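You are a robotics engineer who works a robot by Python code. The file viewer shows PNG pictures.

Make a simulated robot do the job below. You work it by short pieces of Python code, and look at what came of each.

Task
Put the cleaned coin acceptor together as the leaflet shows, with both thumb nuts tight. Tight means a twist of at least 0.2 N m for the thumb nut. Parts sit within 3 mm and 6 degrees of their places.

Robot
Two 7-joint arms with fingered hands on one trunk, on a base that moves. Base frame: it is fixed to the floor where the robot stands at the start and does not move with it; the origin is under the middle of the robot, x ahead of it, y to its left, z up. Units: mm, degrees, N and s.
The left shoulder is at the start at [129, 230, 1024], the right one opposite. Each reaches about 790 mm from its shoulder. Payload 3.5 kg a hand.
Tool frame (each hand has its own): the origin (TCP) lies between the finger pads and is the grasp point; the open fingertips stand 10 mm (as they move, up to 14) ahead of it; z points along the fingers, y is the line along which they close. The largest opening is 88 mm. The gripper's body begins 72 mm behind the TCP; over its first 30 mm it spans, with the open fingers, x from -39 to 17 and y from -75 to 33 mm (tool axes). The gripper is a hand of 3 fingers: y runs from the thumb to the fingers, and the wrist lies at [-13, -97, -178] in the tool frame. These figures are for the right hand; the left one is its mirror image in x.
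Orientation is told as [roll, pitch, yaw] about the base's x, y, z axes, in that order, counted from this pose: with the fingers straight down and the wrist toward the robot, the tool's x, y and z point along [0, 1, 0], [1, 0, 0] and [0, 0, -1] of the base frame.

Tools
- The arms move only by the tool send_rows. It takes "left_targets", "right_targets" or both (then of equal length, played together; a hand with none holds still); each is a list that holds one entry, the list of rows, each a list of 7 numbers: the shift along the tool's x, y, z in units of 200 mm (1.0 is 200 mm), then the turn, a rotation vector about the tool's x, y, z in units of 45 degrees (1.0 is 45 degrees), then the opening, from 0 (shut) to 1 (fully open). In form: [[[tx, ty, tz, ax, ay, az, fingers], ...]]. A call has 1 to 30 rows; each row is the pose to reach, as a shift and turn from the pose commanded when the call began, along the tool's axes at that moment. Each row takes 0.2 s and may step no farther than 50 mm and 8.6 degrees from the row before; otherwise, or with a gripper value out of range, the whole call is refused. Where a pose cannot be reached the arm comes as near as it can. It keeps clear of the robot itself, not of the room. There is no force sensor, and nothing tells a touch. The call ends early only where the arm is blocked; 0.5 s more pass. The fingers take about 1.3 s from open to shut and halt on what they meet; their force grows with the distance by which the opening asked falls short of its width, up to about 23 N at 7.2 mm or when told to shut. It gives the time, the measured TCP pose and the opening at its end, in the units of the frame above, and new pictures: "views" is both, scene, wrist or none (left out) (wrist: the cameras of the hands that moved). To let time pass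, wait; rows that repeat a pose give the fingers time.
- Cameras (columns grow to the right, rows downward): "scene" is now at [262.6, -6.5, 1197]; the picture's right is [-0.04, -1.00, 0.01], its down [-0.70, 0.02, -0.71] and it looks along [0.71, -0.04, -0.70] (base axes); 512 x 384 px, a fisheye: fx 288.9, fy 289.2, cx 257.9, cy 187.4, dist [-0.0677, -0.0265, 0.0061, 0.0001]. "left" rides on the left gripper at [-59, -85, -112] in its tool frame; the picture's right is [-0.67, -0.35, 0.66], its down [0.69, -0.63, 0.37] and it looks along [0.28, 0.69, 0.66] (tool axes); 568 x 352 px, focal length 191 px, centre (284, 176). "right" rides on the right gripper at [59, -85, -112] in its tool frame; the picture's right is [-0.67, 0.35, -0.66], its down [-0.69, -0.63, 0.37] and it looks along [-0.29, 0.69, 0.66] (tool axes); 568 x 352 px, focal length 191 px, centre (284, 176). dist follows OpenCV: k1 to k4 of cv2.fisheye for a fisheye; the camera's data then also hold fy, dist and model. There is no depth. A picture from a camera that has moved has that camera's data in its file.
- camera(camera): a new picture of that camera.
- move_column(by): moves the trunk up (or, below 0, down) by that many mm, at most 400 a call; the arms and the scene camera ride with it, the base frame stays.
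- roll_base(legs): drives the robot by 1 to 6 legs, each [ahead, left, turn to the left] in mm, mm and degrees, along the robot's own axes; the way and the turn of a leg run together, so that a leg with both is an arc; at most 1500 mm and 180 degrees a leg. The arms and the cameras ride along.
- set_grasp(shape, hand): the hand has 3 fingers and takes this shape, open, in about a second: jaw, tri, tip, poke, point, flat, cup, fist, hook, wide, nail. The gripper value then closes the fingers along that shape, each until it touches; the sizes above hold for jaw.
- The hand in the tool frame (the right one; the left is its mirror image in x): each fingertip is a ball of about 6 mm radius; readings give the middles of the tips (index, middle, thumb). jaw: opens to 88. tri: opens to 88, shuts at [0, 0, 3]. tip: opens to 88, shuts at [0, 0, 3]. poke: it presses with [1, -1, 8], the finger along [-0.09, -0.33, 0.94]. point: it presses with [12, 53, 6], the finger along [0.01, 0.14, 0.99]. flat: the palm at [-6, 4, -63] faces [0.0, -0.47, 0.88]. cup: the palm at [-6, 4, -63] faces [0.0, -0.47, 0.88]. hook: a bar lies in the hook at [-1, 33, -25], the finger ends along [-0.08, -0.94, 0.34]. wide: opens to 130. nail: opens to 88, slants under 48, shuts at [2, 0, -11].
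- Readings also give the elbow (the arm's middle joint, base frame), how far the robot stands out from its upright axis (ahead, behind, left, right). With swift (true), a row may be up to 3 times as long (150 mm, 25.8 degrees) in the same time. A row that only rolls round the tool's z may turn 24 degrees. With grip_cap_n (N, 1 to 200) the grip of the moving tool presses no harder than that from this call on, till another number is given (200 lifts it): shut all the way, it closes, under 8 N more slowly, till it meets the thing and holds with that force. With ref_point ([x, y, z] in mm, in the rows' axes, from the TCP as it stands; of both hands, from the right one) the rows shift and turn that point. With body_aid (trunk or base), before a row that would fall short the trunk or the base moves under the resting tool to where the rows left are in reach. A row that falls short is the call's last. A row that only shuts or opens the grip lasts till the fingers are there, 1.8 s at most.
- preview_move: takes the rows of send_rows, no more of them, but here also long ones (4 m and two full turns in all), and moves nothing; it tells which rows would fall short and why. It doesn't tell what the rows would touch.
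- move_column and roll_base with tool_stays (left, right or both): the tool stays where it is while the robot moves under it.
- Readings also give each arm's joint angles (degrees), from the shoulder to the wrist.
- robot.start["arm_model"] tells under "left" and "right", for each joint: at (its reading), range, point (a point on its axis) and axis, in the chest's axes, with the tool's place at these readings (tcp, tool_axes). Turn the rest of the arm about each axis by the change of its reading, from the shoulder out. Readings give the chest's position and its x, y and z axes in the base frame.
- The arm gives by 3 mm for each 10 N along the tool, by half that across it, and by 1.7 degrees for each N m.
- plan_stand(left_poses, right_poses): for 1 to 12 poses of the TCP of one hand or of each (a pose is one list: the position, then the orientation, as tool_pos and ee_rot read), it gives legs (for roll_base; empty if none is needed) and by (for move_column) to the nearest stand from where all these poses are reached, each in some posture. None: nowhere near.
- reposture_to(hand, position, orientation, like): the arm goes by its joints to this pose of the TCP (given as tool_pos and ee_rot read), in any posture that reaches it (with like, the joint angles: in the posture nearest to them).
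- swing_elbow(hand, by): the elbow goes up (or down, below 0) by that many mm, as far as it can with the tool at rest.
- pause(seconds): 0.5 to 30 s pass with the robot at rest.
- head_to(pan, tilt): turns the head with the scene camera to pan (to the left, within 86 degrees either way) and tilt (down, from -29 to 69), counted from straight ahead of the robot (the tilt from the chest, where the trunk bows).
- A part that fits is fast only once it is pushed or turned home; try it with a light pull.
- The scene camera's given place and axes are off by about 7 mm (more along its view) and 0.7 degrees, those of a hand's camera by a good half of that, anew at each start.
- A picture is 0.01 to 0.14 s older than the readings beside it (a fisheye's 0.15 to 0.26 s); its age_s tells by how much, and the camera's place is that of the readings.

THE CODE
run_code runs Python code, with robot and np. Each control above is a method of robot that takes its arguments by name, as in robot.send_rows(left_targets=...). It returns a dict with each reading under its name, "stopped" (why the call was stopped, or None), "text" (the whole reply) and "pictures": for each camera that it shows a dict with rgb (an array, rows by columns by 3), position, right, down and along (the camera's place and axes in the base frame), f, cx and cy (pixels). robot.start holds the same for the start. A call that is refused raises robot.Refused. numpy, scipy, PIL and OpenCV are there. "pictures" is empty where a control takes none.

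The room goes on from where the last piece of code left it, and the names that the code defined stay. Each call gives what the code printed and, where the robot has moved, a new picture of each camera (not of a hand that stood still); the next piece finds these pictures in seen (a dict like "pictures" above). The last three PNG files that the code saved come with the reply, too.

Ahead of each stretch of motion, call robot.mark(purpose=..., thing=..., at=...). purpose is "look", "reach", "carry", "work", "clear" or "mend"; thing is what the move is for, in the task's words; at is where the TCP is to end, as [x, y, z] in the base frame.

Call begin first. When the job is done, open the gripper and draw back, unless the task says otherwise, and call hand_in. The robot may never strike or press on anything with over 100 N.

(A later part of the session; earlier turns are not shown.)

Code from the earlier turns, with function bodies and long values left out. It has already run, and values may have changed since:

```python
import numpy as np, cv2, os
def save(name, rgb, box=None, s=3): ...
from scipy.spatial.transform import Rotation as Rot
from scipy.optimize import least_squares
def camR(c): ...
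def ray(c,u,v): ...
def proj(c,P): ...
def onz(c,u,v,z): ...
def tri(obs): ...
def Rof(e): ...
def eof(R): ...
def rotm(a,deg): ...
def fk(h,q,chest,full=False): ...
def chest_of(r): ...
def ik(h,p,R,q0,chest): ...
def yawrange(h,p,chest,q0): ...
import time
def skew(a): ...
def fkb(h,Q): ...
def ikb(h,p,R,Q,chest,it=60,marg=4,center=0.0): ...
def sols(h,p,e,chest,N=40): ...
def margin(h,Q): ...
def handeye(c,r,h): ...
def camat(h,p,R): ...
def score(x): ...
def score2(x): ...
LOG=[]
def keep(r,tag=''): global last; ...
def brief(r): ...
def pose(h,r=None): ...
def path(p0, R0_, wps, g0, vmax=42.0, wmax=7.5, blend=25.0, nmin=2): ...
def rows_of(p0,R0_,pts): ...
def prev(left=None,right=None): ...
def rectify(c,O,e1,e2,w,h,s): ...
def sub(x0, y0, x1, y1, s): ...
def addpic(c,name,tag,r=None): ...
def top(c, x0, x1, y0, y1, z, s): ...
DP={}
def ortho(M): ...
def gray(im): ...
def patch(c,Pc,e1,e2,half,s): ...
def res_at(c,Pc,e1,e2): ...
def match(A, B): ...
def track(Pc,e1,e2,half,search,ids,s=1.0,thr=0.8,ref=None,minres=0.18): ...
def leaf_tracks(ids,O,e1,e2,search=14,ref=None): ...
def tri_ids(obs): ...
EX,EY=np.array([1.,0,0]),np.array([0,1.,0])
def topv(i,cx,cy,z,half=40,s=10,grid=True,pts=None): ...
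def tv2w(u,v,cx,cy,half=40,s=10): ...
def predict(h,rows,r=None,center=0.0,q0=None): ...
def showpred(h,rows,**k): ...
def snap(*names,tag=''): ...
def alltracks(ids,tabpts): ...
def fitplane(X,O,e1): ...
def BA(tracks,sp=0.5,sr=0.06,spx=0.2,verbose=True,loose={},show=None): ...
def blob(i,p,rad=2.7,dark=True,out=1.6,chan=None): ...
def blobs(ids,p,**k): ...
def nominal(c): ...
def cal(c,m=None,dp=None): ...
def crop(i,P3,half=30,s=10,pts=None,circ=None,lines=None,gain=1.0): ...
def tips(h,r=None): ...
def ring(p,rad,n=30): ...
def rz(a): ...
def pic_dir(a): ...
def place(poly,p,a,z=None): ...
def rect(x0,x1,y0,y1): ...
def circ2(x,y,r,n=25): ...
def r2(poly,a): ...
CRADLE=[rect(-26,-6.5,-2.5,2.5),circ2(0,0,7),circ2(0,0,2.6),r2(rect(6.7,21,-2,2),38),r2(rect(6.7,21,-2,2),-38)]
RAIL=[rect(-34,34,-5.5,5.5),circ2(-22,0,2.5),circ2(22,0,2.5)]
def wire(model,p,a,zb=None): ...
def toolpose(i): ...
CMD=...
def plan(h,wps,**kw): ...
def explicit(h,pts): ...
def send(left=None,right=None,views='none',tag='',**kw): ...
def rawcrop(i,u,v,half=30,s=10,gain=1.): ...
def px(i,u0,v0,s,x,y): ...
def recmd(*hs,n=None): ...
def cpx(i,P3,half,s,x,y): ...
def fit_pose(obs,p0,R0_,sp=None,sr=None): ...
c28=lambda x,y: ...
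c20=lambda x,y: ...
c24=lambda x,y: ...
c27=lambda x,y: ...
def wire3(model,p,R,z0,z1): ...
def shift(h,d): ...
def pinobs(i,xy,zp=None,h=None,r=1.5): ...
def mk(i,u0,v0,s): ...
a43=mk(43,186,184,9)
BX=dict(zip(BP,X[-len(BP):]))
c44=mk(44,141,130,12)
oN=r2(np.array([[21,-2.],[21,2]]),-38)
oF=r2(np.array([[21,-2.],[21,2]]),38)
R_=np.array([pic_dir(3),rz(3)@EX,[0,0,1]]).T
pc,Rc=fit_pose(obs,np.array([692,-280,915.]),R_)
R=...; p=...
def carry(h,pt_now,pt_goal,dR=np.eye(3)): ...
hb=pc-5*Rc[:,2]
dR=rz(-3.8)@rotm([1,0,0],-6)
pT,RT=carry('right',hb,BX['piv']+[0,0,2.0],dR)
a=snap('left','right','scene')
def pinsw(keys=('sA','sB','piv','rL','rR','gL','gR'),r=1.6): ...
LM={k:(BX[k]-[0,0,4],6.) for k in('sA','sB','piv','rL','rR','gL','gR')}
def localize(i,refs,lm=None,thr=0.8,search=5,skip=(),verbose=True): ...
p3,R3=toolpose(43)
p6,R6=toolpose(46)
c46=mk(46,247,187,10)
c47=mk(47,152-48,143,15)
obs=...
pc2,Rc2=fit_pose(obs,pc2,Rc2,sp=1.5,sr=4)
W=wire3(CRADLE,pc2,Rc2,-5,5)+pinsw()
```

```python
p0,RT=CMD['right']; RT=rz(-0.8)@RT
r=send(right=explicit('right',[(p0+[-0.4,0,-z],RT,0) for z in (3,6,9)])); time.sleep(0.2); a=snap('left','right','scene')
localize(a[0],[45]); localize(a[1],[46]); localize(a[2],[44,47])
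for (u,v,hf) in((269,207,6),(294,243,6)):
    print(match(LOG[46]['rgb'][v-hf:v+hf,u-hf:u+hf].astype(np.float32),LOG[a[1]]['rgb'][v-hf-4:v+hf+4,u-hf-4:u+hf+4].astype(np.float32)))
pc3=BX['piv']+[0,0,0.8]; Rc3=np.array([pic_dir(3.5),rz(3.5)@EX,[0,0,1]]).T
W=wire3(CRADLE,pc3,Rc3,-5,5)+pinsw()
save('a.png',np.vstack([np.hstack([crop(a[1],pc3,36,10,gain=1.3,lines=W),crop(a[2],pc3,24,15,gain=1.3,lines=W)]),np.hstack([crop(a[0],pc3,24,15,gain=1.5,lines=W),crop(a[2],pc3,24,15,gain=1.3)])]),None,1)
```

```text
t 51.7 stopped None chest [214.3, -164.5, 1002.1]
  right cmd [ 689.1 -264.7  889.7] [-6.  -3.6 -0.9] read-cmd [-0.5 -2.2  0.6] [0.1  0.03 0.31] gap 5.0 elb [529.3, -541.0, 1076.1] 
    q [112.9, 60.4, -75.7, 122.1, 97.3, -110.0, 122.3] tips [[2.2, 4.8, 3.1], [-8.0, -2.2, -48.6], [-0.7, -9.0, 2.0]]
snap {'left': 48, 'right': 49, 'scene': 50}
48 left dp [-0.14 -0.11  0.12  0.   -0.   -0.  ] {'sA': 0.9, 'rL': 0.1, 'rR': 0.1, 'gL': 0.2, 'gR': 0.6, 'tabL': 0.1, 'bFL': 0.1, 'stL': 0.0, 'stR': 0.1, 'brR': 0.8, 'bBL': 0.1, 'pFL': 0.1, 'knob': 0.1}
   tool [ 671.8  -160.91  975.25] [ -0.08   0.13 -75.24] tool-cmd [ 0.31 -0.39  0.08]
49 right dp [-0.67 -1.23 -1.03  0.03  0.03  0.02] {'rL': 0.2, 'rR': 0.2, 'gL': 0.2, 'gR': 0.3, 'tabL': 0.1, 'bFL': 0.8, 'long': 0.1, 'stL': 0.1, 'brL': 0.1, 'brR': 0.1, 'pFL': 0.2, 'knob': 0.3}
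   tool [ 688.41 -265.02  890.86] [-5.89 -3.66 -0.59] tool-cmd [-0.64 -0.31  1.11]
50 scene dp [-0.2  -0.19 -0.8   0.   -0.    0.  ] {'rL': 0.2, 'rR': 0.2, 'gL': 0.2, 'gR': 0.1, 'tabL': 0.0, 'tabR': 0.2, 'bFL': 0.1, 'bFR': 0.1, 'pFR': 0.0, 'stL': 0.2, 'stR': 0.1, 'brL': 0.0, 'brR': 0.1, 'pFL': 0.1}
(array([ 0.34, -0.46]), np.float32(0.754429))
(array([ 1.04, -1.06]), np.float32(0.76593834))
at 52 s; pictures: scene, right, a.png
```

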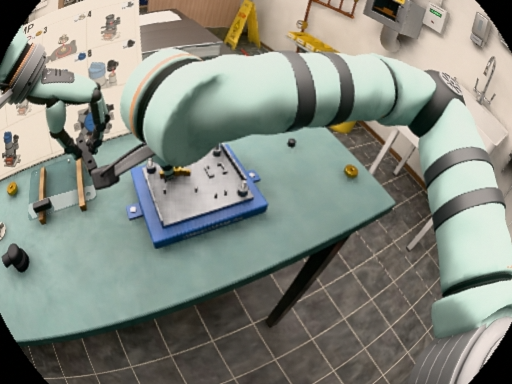

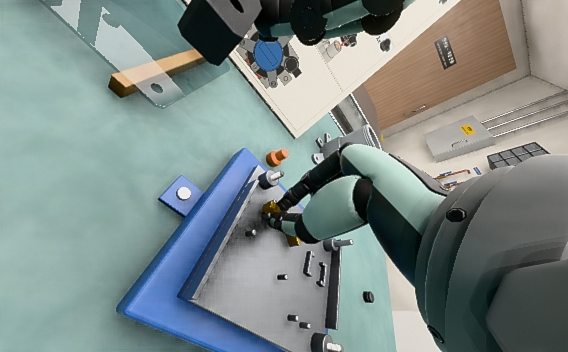

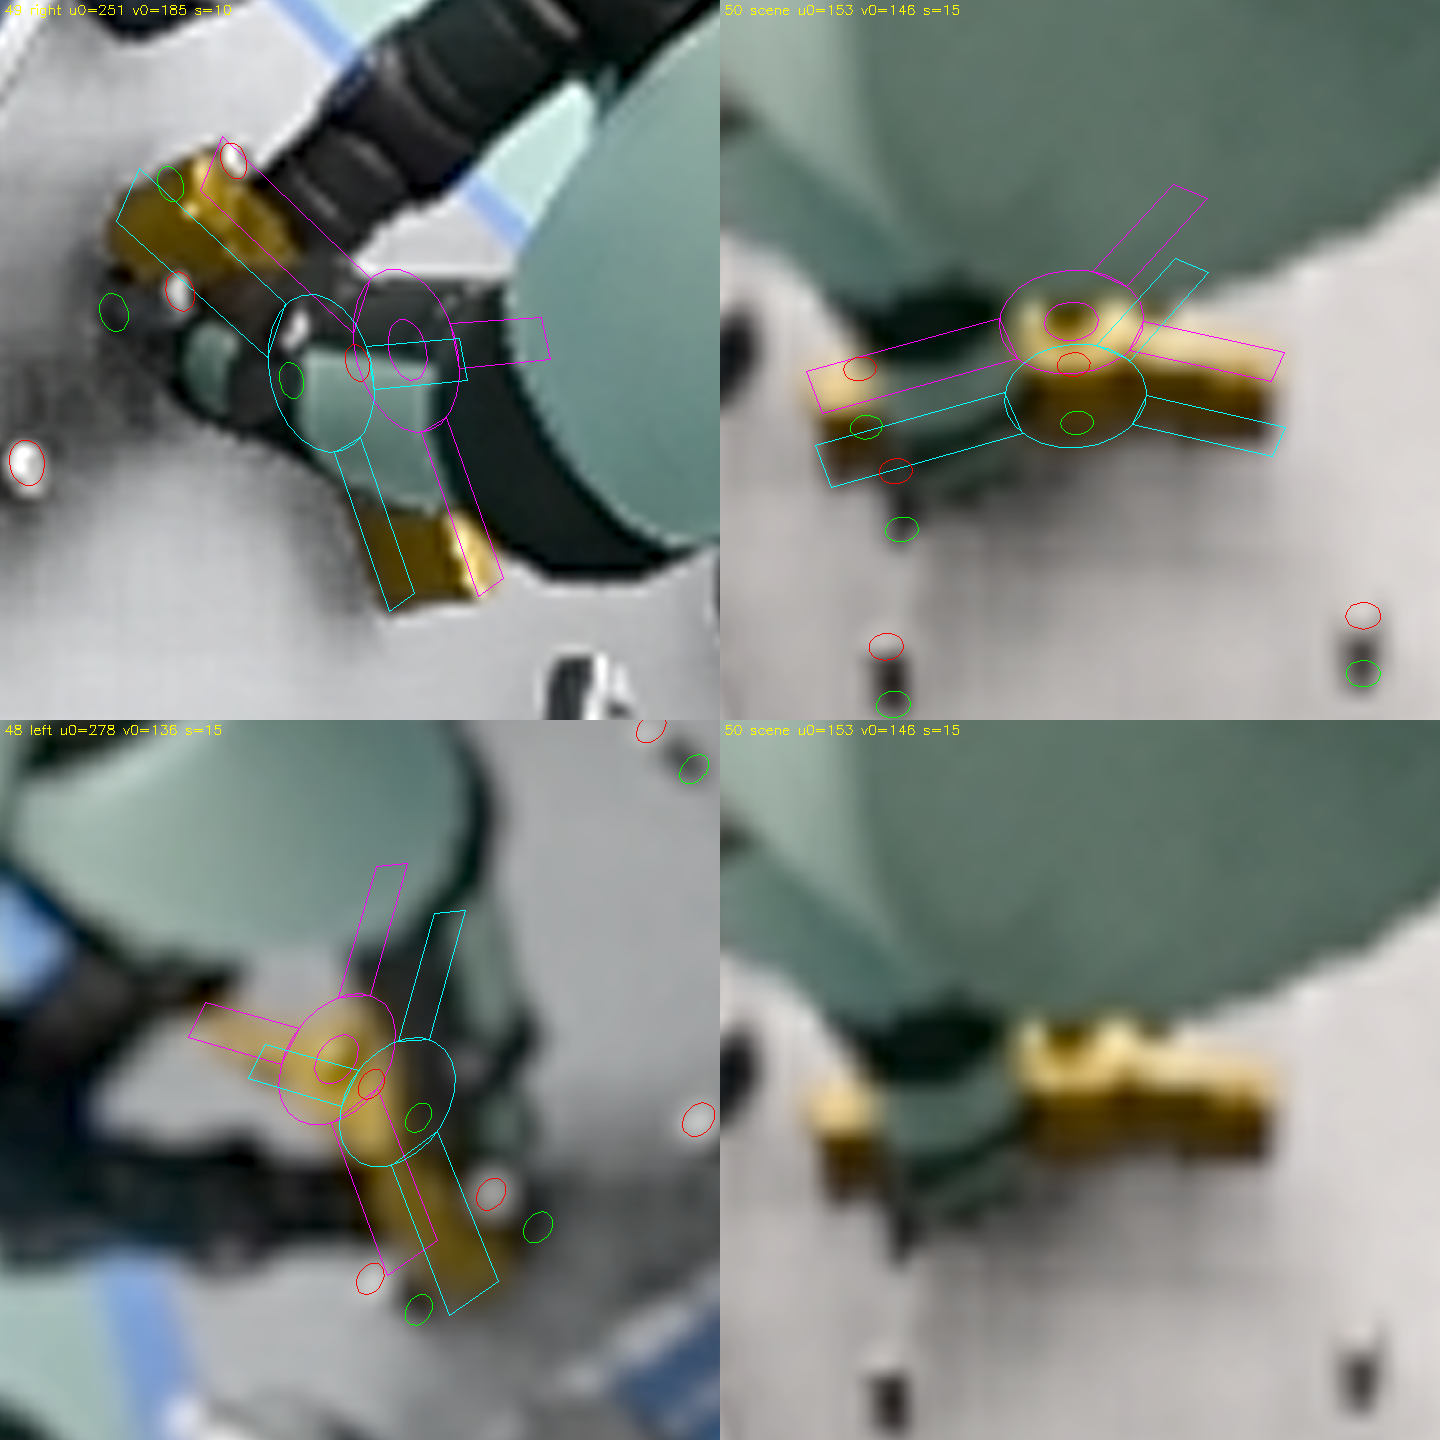

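```python
pv=BX['piv'].copy()
pT,RT=carry('right',pv,pv+[0,-0.5,-3.4],rz(-2.5)); p0,R_=CMD['right']
r=send(right=explicit('right',[((p0+pT)/2,rz(-1.2)@R_,0),(pT,RT,0),(pT,RT,0.17)]))
robot.mark(purpose="clear",thing="brass cradle",at=(pT+[0,0,30]).tolist())
r=send(right=explicit('right',[(pT+[0,0,z],RT,0.17) for z in (5,15,28)])); time.sleep(0.2); a=snap('left','right','scene')
localize(a[0],[45]); localize(a[1],[46,43]); localize(a[2],[44,47])
pc3=BX['piv']+[0,0,-3]; Rc3=np.array([pic_dir(3),rz(3)@EX,[0,0,1]]).T
W=wire3(CRADLE,pc3,Rc3,-5,5)+pinsw()
save('a.png',np.vstack([np.hstack([crop(a[1],pc3,36,10,gain=1.3,lines=W),crop(a[2],pc3,24,15,gain=1.3,lines=W)]),np.hstack([crop(a[0],pc3,24,15,gain=1.5,lines=W),crop(a[2],pc3,24,15,gain=1.3)])]),None,1)
```

```text
t 53.3 stopped None chest [214.0, -164.5, 1002.2]
  right cmd [ 689.6 -265.2  886.3] [-6.  -3.6 -3.4] read-cmd [-1.8  0.8  2.7] [0.12 0.33 0.41] gap 14.8 elb [535.0, -536.2, 1078.4] 
    q [113.7, 59.5, -77.0, 121.4, 98.4, -111.4, 125.6] tips [[0.6, 9.3, 2.9], [-8.0, -2.2, -48.6], [0.9, -14.2, 2.1]]
t 54.4 stopped None chest [214.1, -164.4, 1002.1]
  right cmd [ 689.6 -265.2  914.3] [-6.  -3.6 -3.4] read-cmd [0.6 1.  1.8] [0.2  0.02 0.31] gap 16.1 elb [528.2, -537.3, 1094.8] 
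    q [117.0, 60.4, -75.8, 120.0, 102.8, -112.4, 123.9] tips [[0.2, 12.9, 2.9], [-7.0, -2.9, -42.0], [0.5, -14.4, 2.4]]
snap {'left': 51, 'right': 52, 'scene': 53}
51 left dp [-0.08 -0.14  0.07  0.01 -0.   -0.  ] {'rL': 0.4, 'rR': 0.1, 'gL': 0.3, 'gR': 0.1, 'tabL': 0.1, 'bFL': 0.1, 'stL': 0.1, 'bBL': 0.1, 'pFL': 0.1, 'knob': 0.1}
   tool [ 671.63 -160.7   975.26] [ -0.08   0.08 -75.23] tool-cmd [ 0.14 -0.18  0.09]
52 right dp [ 0.62  0.73 -0.1   0.03 -0.03 -0.03] {'rL': 0.2, 'rR': 0.1, 'gL': 0.3, 'gR': 0.5, 'tabL': 0.1, 'bFL': 0.1, 'stL': 0.1, 'brL': 0.1, 'brR': 0.0, 'bBL': 0.1, 'pFL': 0.3, 'knob': 0.7}
   tool [ 689.89 -264.98  916.42] [-5.8 -3.5 -3. ] tool-cmd [0.25 0.25 2.08]
53 scene dp [-0.02 -0.32 -0.75  0.    0.    0.  ] {'rL': 0.2, 'rR': 0.2, 'gL': 0.1, 'gR': 0.2, 'tabL': 0.0, 'tabR': 0.1, 'bFL': 0.0, 'bFR': 0.1, 'pFR': 0.1, 'long': 0.1, 'stL': 0.1, 'stR': 0.0, 'brL': 0.1, 'brR': 0.0, 'bBL': 0.1, 'pFL': 0.1, 'knob': 0.0}
at 54 s; pictures: scene, right, a.png
```

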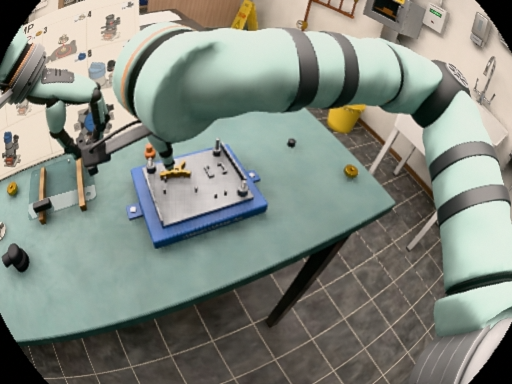

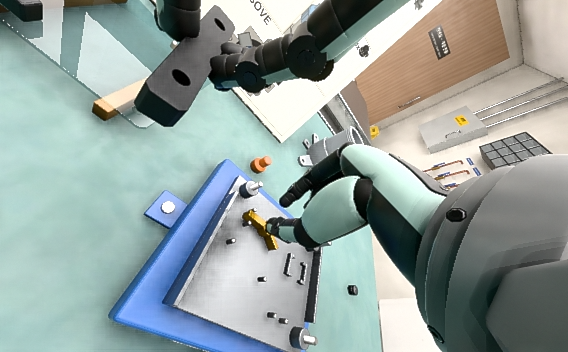

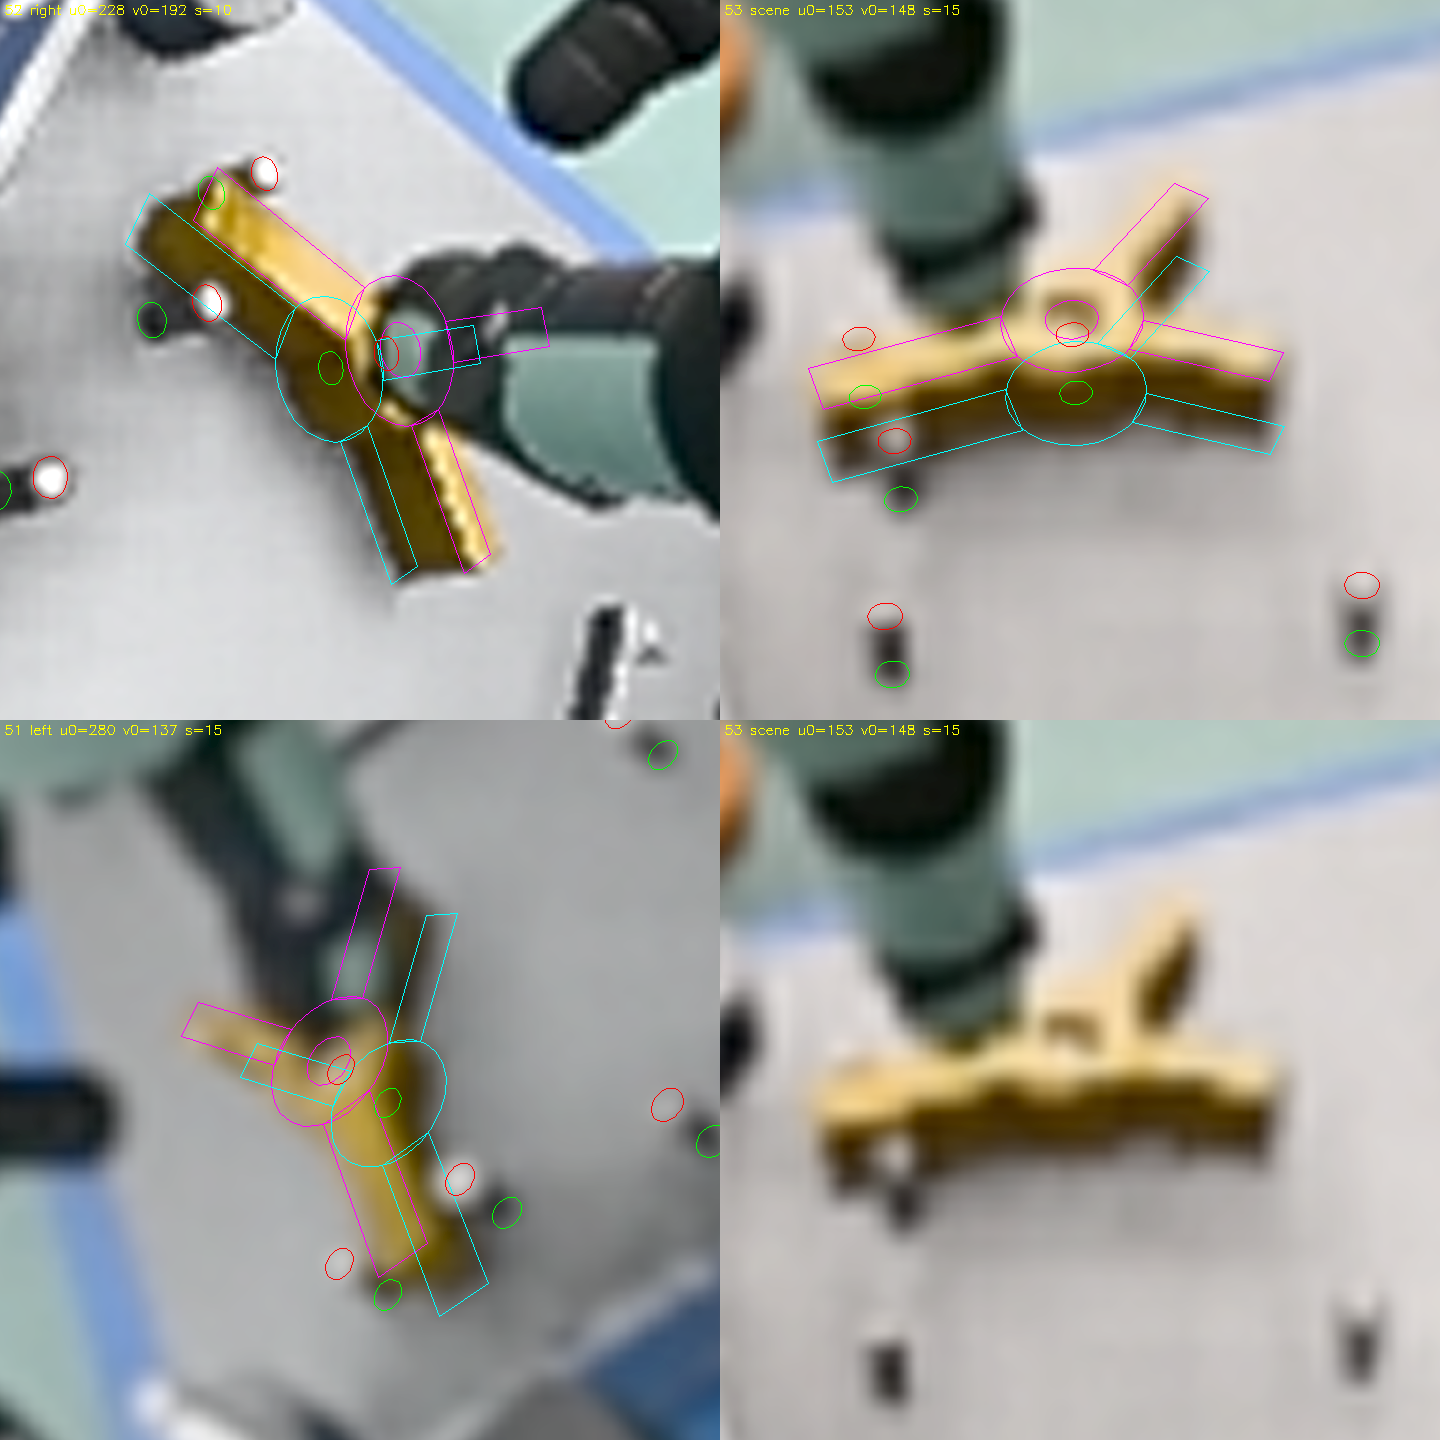

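```python
p,R=toolpose(52); CMD['right']=(p,CMD['right'][1])
p,R=toolpose(51); CMD['left']=(p,CMD['left'][1])
pl_,Rl=toolpose(51)
def holefit(i,u,v,rad):
    g=gray(LOG[i]['rgb']); n=int(rad*2+3)
    for it in range(4):
        a,b=np.meshgrid(np.arange(-n,n+.01,.25),np.arange(-n,n+.01,.25)); rr=np.hypot(a,b)
        A=cv2.remap(g,(u+a).astype(np.float32),(v+b).astype(np.float32),cv2.INTER_CUBIC)
        bg=np.median(A[(rr>rad+1)&(rr<rad+2)]); lo=np.percentile(A[rr<rad],10)
        w=np.clip(((bg-A)/(bg-lo)-0.3)/0.4,0,1)*(rr<rad+1.2); u+=(w*a).sum()/w.sum(); v+=(w*b).sum()/w.sum()
    return (i,u,v)
h1=holefit(52,181,77,9); h2=holefit(52,219,24,7); h3=holefit(51,310,194,3); print(h1,h2,h3,tri_ids([h1,h3]))
save('a.png',np.hstack([rawcrop(52,188,64,64,6,2.0),rawcrop(51,298,208,48,8,2.0)]),None,1)
save('b.png',rawcrop(53,88,160,30,12,2.0),None,1)
```

```text
(52, np.float64(180.56760601532667), np.float64(77.19105075996214)) (52, np.float64(219.2741897589225), np.float64(23.93276052799651)) (51, np.float64(309.51006401501843), np.float64(195.4189194099282)) (array([ 650.13, -166.08,  972.73]), [array([-0.5,  0.1]), array([-0.2, -0. ])])
at 54 s; pictures: a.png, b.png
```

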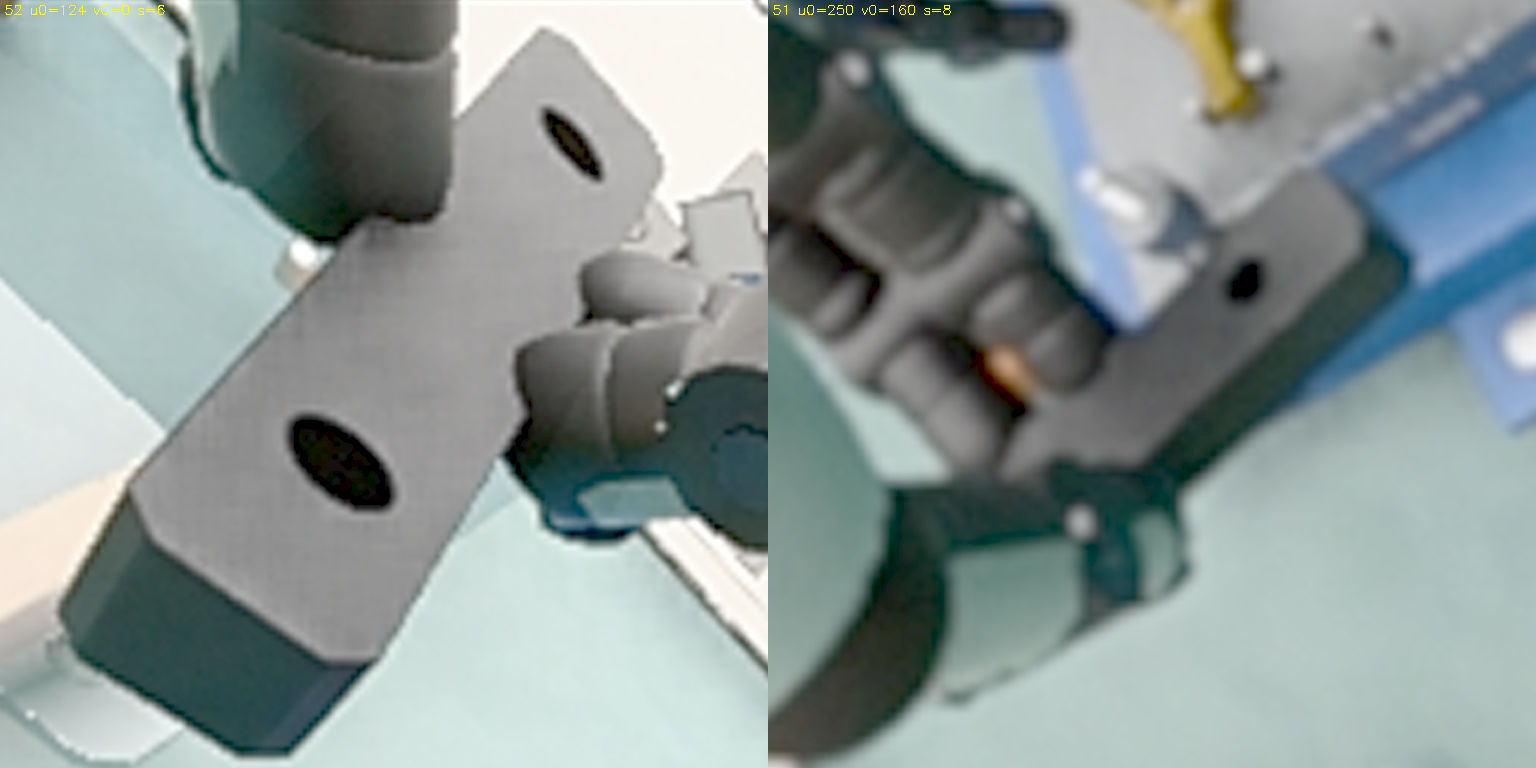

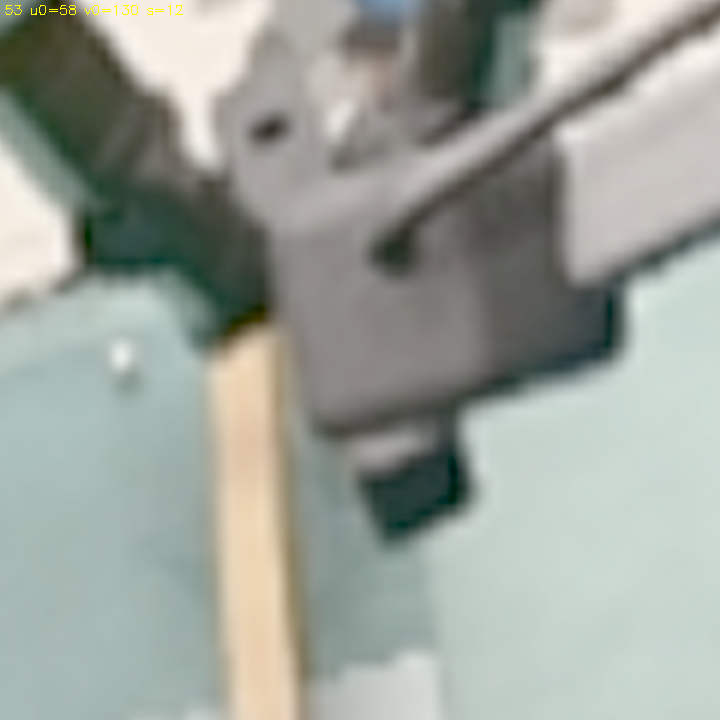

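```python
a52=mk(52,124,0,6); a51=mk(51,250-96,160,8)
obs=[((-22,0,5),h1),((22,0,5),h2),((-22,0,5),h3),((-22,0,5),h3),
 ((-32.5,5.5,5),a52(132,487)),((-34,4,5),a52(150,540)),((-34,-4,5),a52(330,663)),((-32.5,-5.5,5),a52(378,660)),
 ((-32.5,5.5,-5),a52(59,615)),((-34,4,-5),a52(72,648)),((-34,-4,-5),a52(245,756)),((-32.5,-5.5,-5),a52(290,754)),((34,4,5),a52(545,28)),((34,-4,5),a52(650,135)),((32.5,-5.5,5),a52(665,165))]
R_=rz(15); pr,Rr=fit_pose(obs,np.array([671,-160,968.]),R_); print(pr,Rot.from_matrix(Rr).as_euler('xyz',degrees=True))
print([np.round(proj(cal(o[0]),pr+Rr@np.array(m))[0]-o[1:],1) for m,o in obs])
RAIL[0]=np.array([[-32.5,5.5],[-34,4],[-34,-4],[-32.5,-5.5],[32.5,-5.5],[34,-4],[34,4],[32.5,5.5],[-32.5,5.5]])
railT=(Rl.T@(pr-pl_),Rl.T@Rr); print('in tool',railT)
W=wire3(RAIL,pr,Rr,-5,5); cir=[(p,5.3) for p in tips('left')]
save('a.png',np.hstack([crop(52,pr-[10,0,0],64,6,gain=2,lines=W,circ=cir),crop(51,pr-[10,0,0],48,8,gain=2,lines=W,circ=cir)]),None,1)
mid=(BX['rL']+BX['rR'])/2; d=BX['rL']-BX['rR']; yr=np.degrees(np.arctan2(d[1],d[0])); print(mid,yr)
def goal(T,pg,Rg):
    R=Rg@T[1].T; return np.asarray(pg)-R@T[0],R
pT,RT=goal(railT,mid+[0,0,5+16],rz(yr)); print(pT,eof(RT))
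```

```text
rms 0.92
[ 670.47 -159.57  968.61] [ 2.3  -0.12 17.6 ]
[array([ 0.3, -0.1]), array([-1.2, -0.1]), array([-0.3, -1.1]), array([-0.3, -1.1]), array([0. , 0.9]), array([ 0.4, -0.5]), array([-0.2, -0.7]), array([-1.5,  0. ]), array([ 0.3, -0.4]), array([1.2, 0.8]), array([-0.1, -0.3]), array([-1. , -0.2]), array([2.8, 1.2]), array([-0.8, -0.2]), array([-1.5, -1.2])]
in tool (array([-0.82, -1.38,  6.65]), array([[ 1.  , -0.05, -0.  ],
       [-0.05, -1.  ,  0.04],
       [-0.  , -0.04, -1.  ]]))
[ 654.52 -273.95  886.37] 77.01894252878502
[ 655.83 -273.45  914.06] [ -0.08  -2.23 -15.81]
at 54 s; pictures: a.png
```

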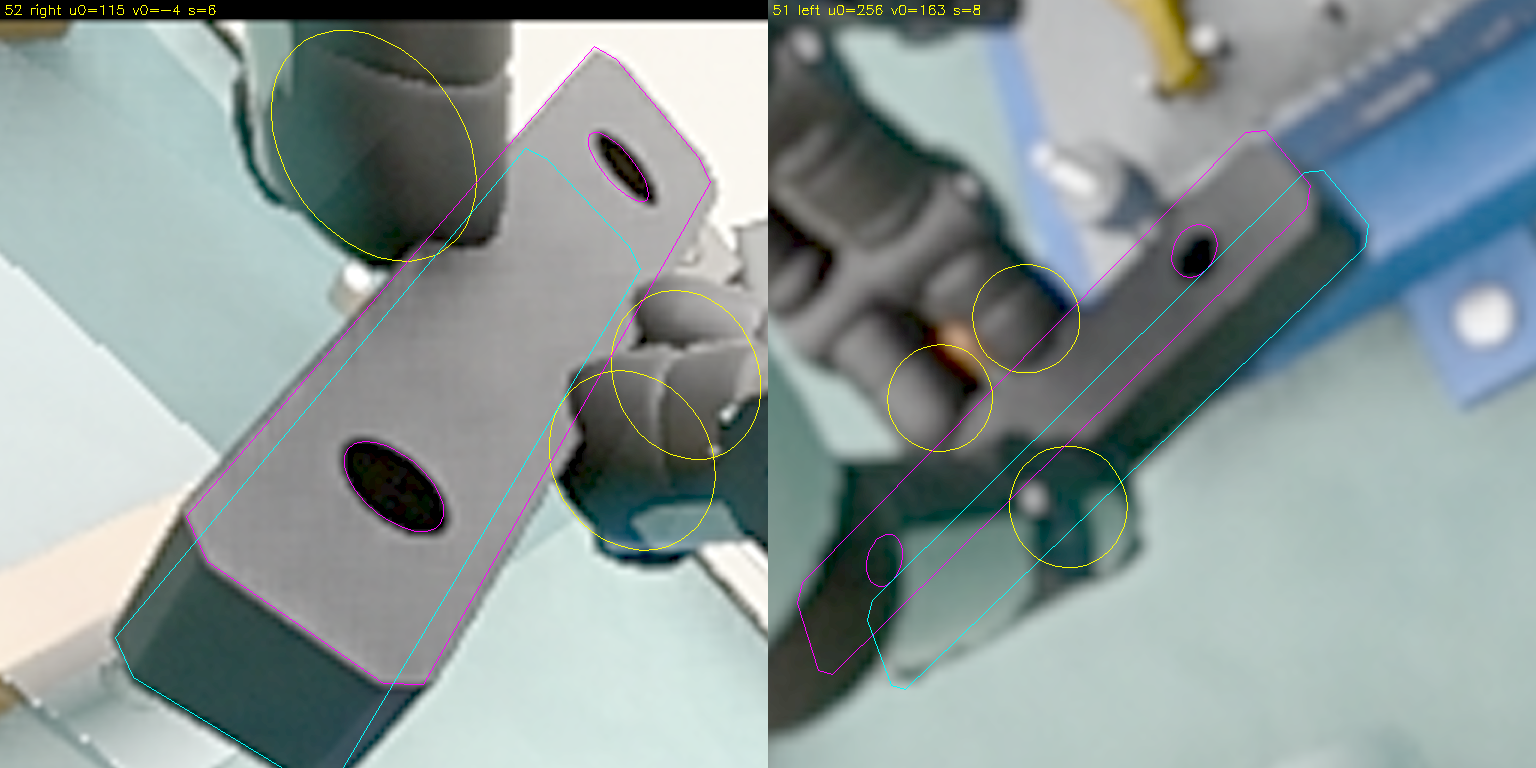

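```python
def f(x):
    R=Rot.from_rotvec(x[3:6],degrees=True).as_matrix()@Rr; w,ch_,L,hh=x[6:10]; e=[]
    for m,o in obs:
        m=np.array(m,float)
        if abs(m[0])>30:
            m[1]=np.sign(m[1])*(w if abs(m[1])>5 else w-ch_); m[0]=np.sign(m[0])*(L if abs(m[0])>33 else L-ch_)
        m[2]=5 if m[2]>0 else 5-hh
        e.append(proj(cal(o[0]),pr+x[:3]+R@m+(x[10:13] if o[0]==52 else 0))[0]-o[1:])
    return np.r_[np.concatenate(e),x[10:13]*0.3/0.6]
s=least_squares(f,np.r_[np.zeros(6),5.5,1.5,34,10,0,0,0]); print(s.x,np.sqrt((s.fun**2).mean()))
pr2=pr+s.x[:3]; Rr2=Rot.from_rotvec(s.x[3:6],degrees=True).as_matrix()@Rr
railT=(Rl.T@(pr2-pl_),Rl.T@Rr2); print(railT,Rot.from_matrix(Rr2).as_euler('xyz',degrees=True))
w=s.x[6]; L=s.x[8]; c_=s.x[7]
RAIL[0]=np.array([[-L+c_,w],[-L,w-c_],[-L,-w+c_],[-L+c_,-w],[L-c_,-w],[L,-w+c_],[L,w-c_],[L-c_,w],[-L+c_,w]])
pT,RT=goal(railT,mid+[0,0,5+20],rz(yr)); print(pT,eof(RT))
rwR=plan('right',[([690,-300,950],Rof([0,0,10]),.2),([672,-400,935],Rof([0,0,62]),.35)],vmax=30)
rwL=plan('left',[([668,-185,975],Rof([0,0,-55]),0,10),([658,-255,945],Rof([0,-1,-25]),0),(pT,RT,0,16)],vmax=30)
print(len(rwL),len(rwR)); t=prev(rwL,rwR); showpred('left',rwL); showpred('right',rwR)
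```

```text
[ 1.11 -0.07 -1.31  0.51 -1.34  0.09  6.01  1.63 33.7  10.98  0.69  0.68 -0.07] 0.6067833413312295
(array([ 0.24, -1.02,  7.96]), array([[ 1.  , -0.05, -0.03],
       [-0.05, -1.  ,  0.04],
       [-0.03, -0.04, -1.  ]])) [ 2.38 -1.54 17.69]
[ 655.18 -274.16  919.36] [ -1.5   -2.38 -15.9 ]
10 10
10 rows: every row is in reach
left fingertips at the last pose, as now bent (base frame): [[663.0, -280.0, 917.0], [666.0, -267.0, 917.0], [645.0, -270.0, 917.0]]
right fingertips at the last pose, as now bent (base frame): [[678.0, -389.0, 931.0], [677.0, -406.0, 976.0], [665.0, -413.0, 932.0]]
left pred q [139.  32. -93. 101. 100. -78. 112.] err 0.0 elbow end [ 532.   51. 1167.] min elbow z 1097
right pred q [ 84.  89. -44. 108. 137. -80.   3.] err 0.0 elbow end [ 414. -662. 1047.] min elbow z 1047
at 54 s; pictures: scene
```

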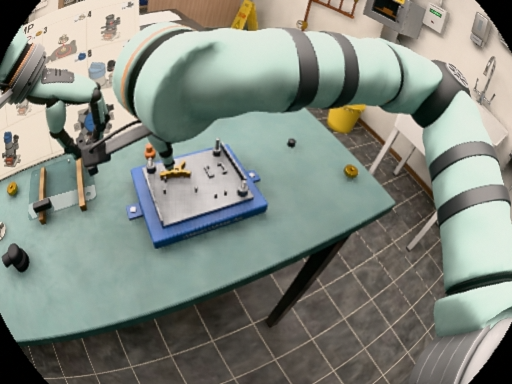

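```python
robot.mark(purpose="carry",thing="dark rail",at=[655,-274,891])
r=send(rwL,rwR); time.sleep(0.2); a=snap('left','right','scene')
LM2={k:v for k,v in LM.items() if k not in('piv','sA','sB')}
localize(a[0],[51,52,43],LM2); localize(a[1],[52,51,43],LM2); localize(a[2],[53,25],LM2)
p,R=toolpose(a[0]); prn=p+R@railT[0]; Rrn=R@railT[1]
W=wire3(RAIL,prn,Rrn,-6,5)+pinsw()
save('a.png',np.hstack([crop(a[0],prn-[0,0,10],60,6,gain=1.5,lines=W),crop(a[1],prn-[0,0,10],45,8,gain=1.3,lines=W)]),None,1)
```

```text
t 57.5 stopped None chest [216.3, -165.4, 996.8]
  left cmd [ 655.2 -274.2  919.4] [ -1.5  -2.4 -15.9] read-cmd [ 0.2  1.4 -0.6] [ 0.38 -0.13 -0.28] gap 8.0 elb [530.4, 50.1, 1167.8] 
    q [140.6, 32.5, -94.1, 101.5, 100.2, -77.3, 111.9] tips [[-5.8, 8.1, 3.0], [10.5, 9.6, 2.9], [1.4, -11.4, 2.0]]
  right cmd [ 672. -400.  935.] [ 0.  0. 62.] read-cmd [-0.8 -0.2 -0.7] [ 0.31 -0.28  0.1 ] gap 31.9 elb [413.5, -661.1, 1043.1] 
    q [83.8, 89.4, -42.6, 109.0, 137.3, -80.1, 3.7] tips [[-0.1, 20.6, 3.2], [-7.9, -3.0, -39.6], [0.2, -21.8, 1.6]]
snap {'left': 54, 'right': 55, 'scene': 56}
54 left dp [-1.44 -0.48  0.04  0.01 -0.   -0.  ] {'rR': 0.7, 'tabL': 1.5, 'long': 0.1}
   tool [ 656.29 -272.5   919.89] [ -1.12  -2.48 -16.19] tool-cmd [1.11 1.66 0.53]
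55 not localized
56 scene dp [-0.29 -0.2  -0.01  0.01  0.01 -0.01] {'rR': 0.7, 'gL': 0.1, 'gR': 0.3, 'tabL': 0.1, 'tabR': 0.4, 'bFL': 0.2, 'bFR': 0.4, 'stR': 0.5, 'brR': 0.1, 'bBL': 0.1, 'pFL': 0.1}
at 58 s; pictures: scene, right, left, a.png
```

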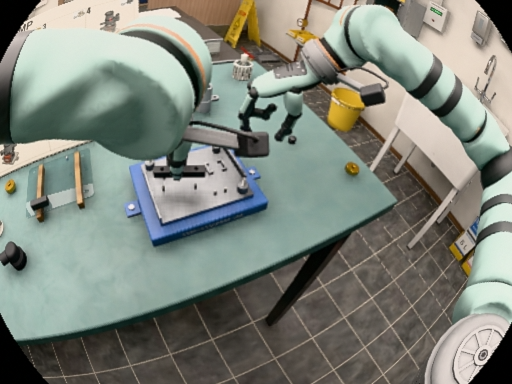

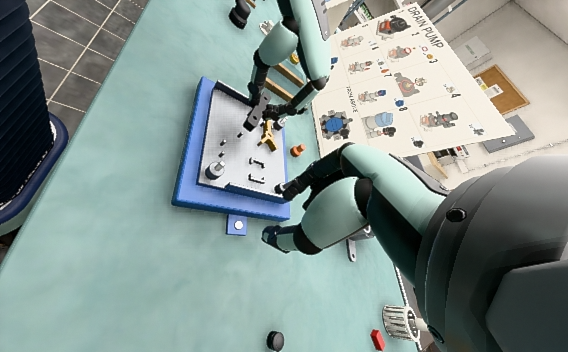

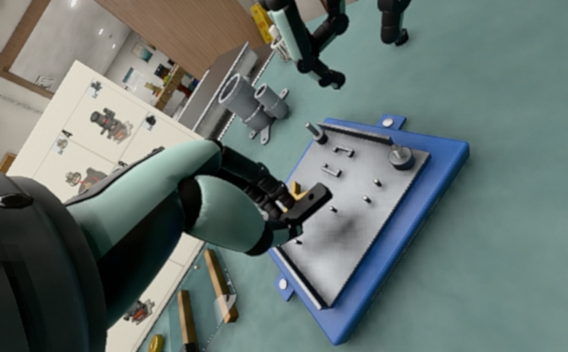

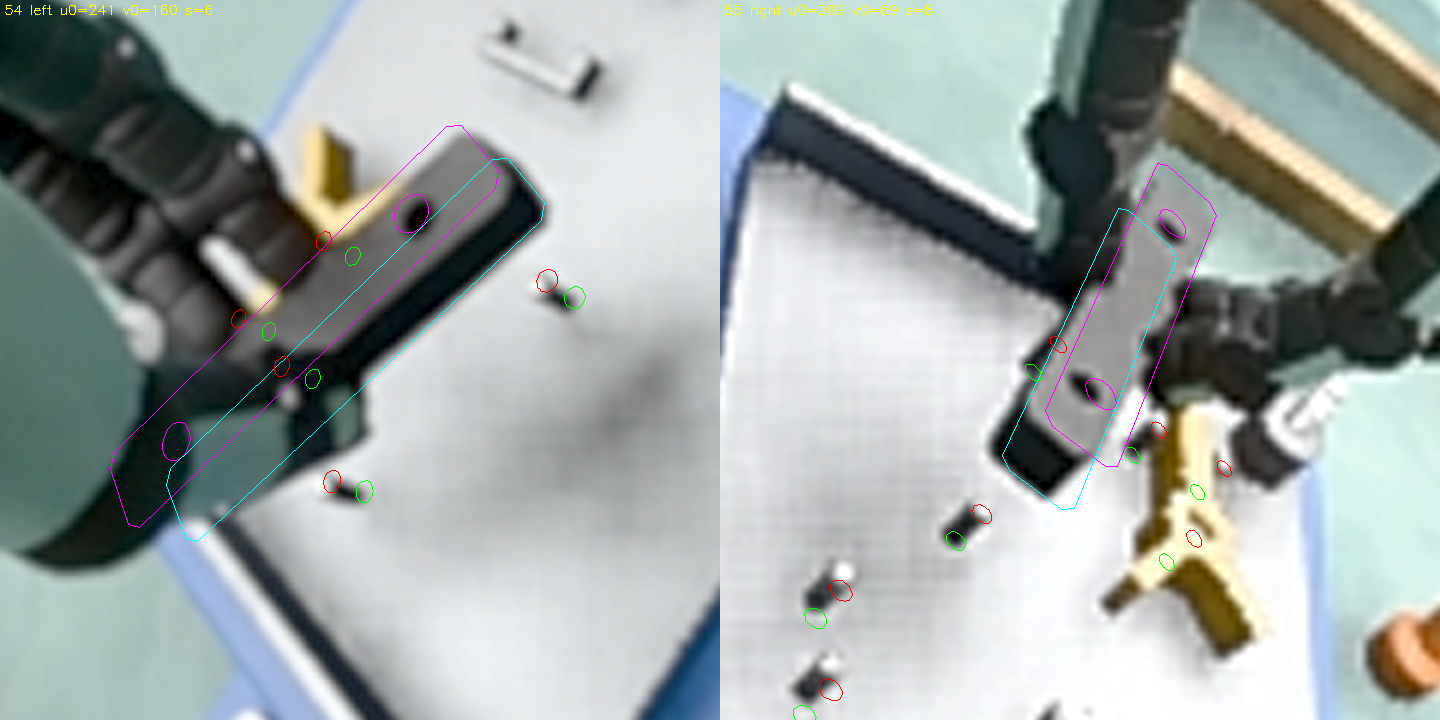

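```python
save('a.png',rawcrop(54,355,210,100,7,1.4),None,1)
save('b.png',rawcrop(55,245,155,85,8,1.0),None,1)
```

```text
at 58 s; pictures: a.png, b.png
```

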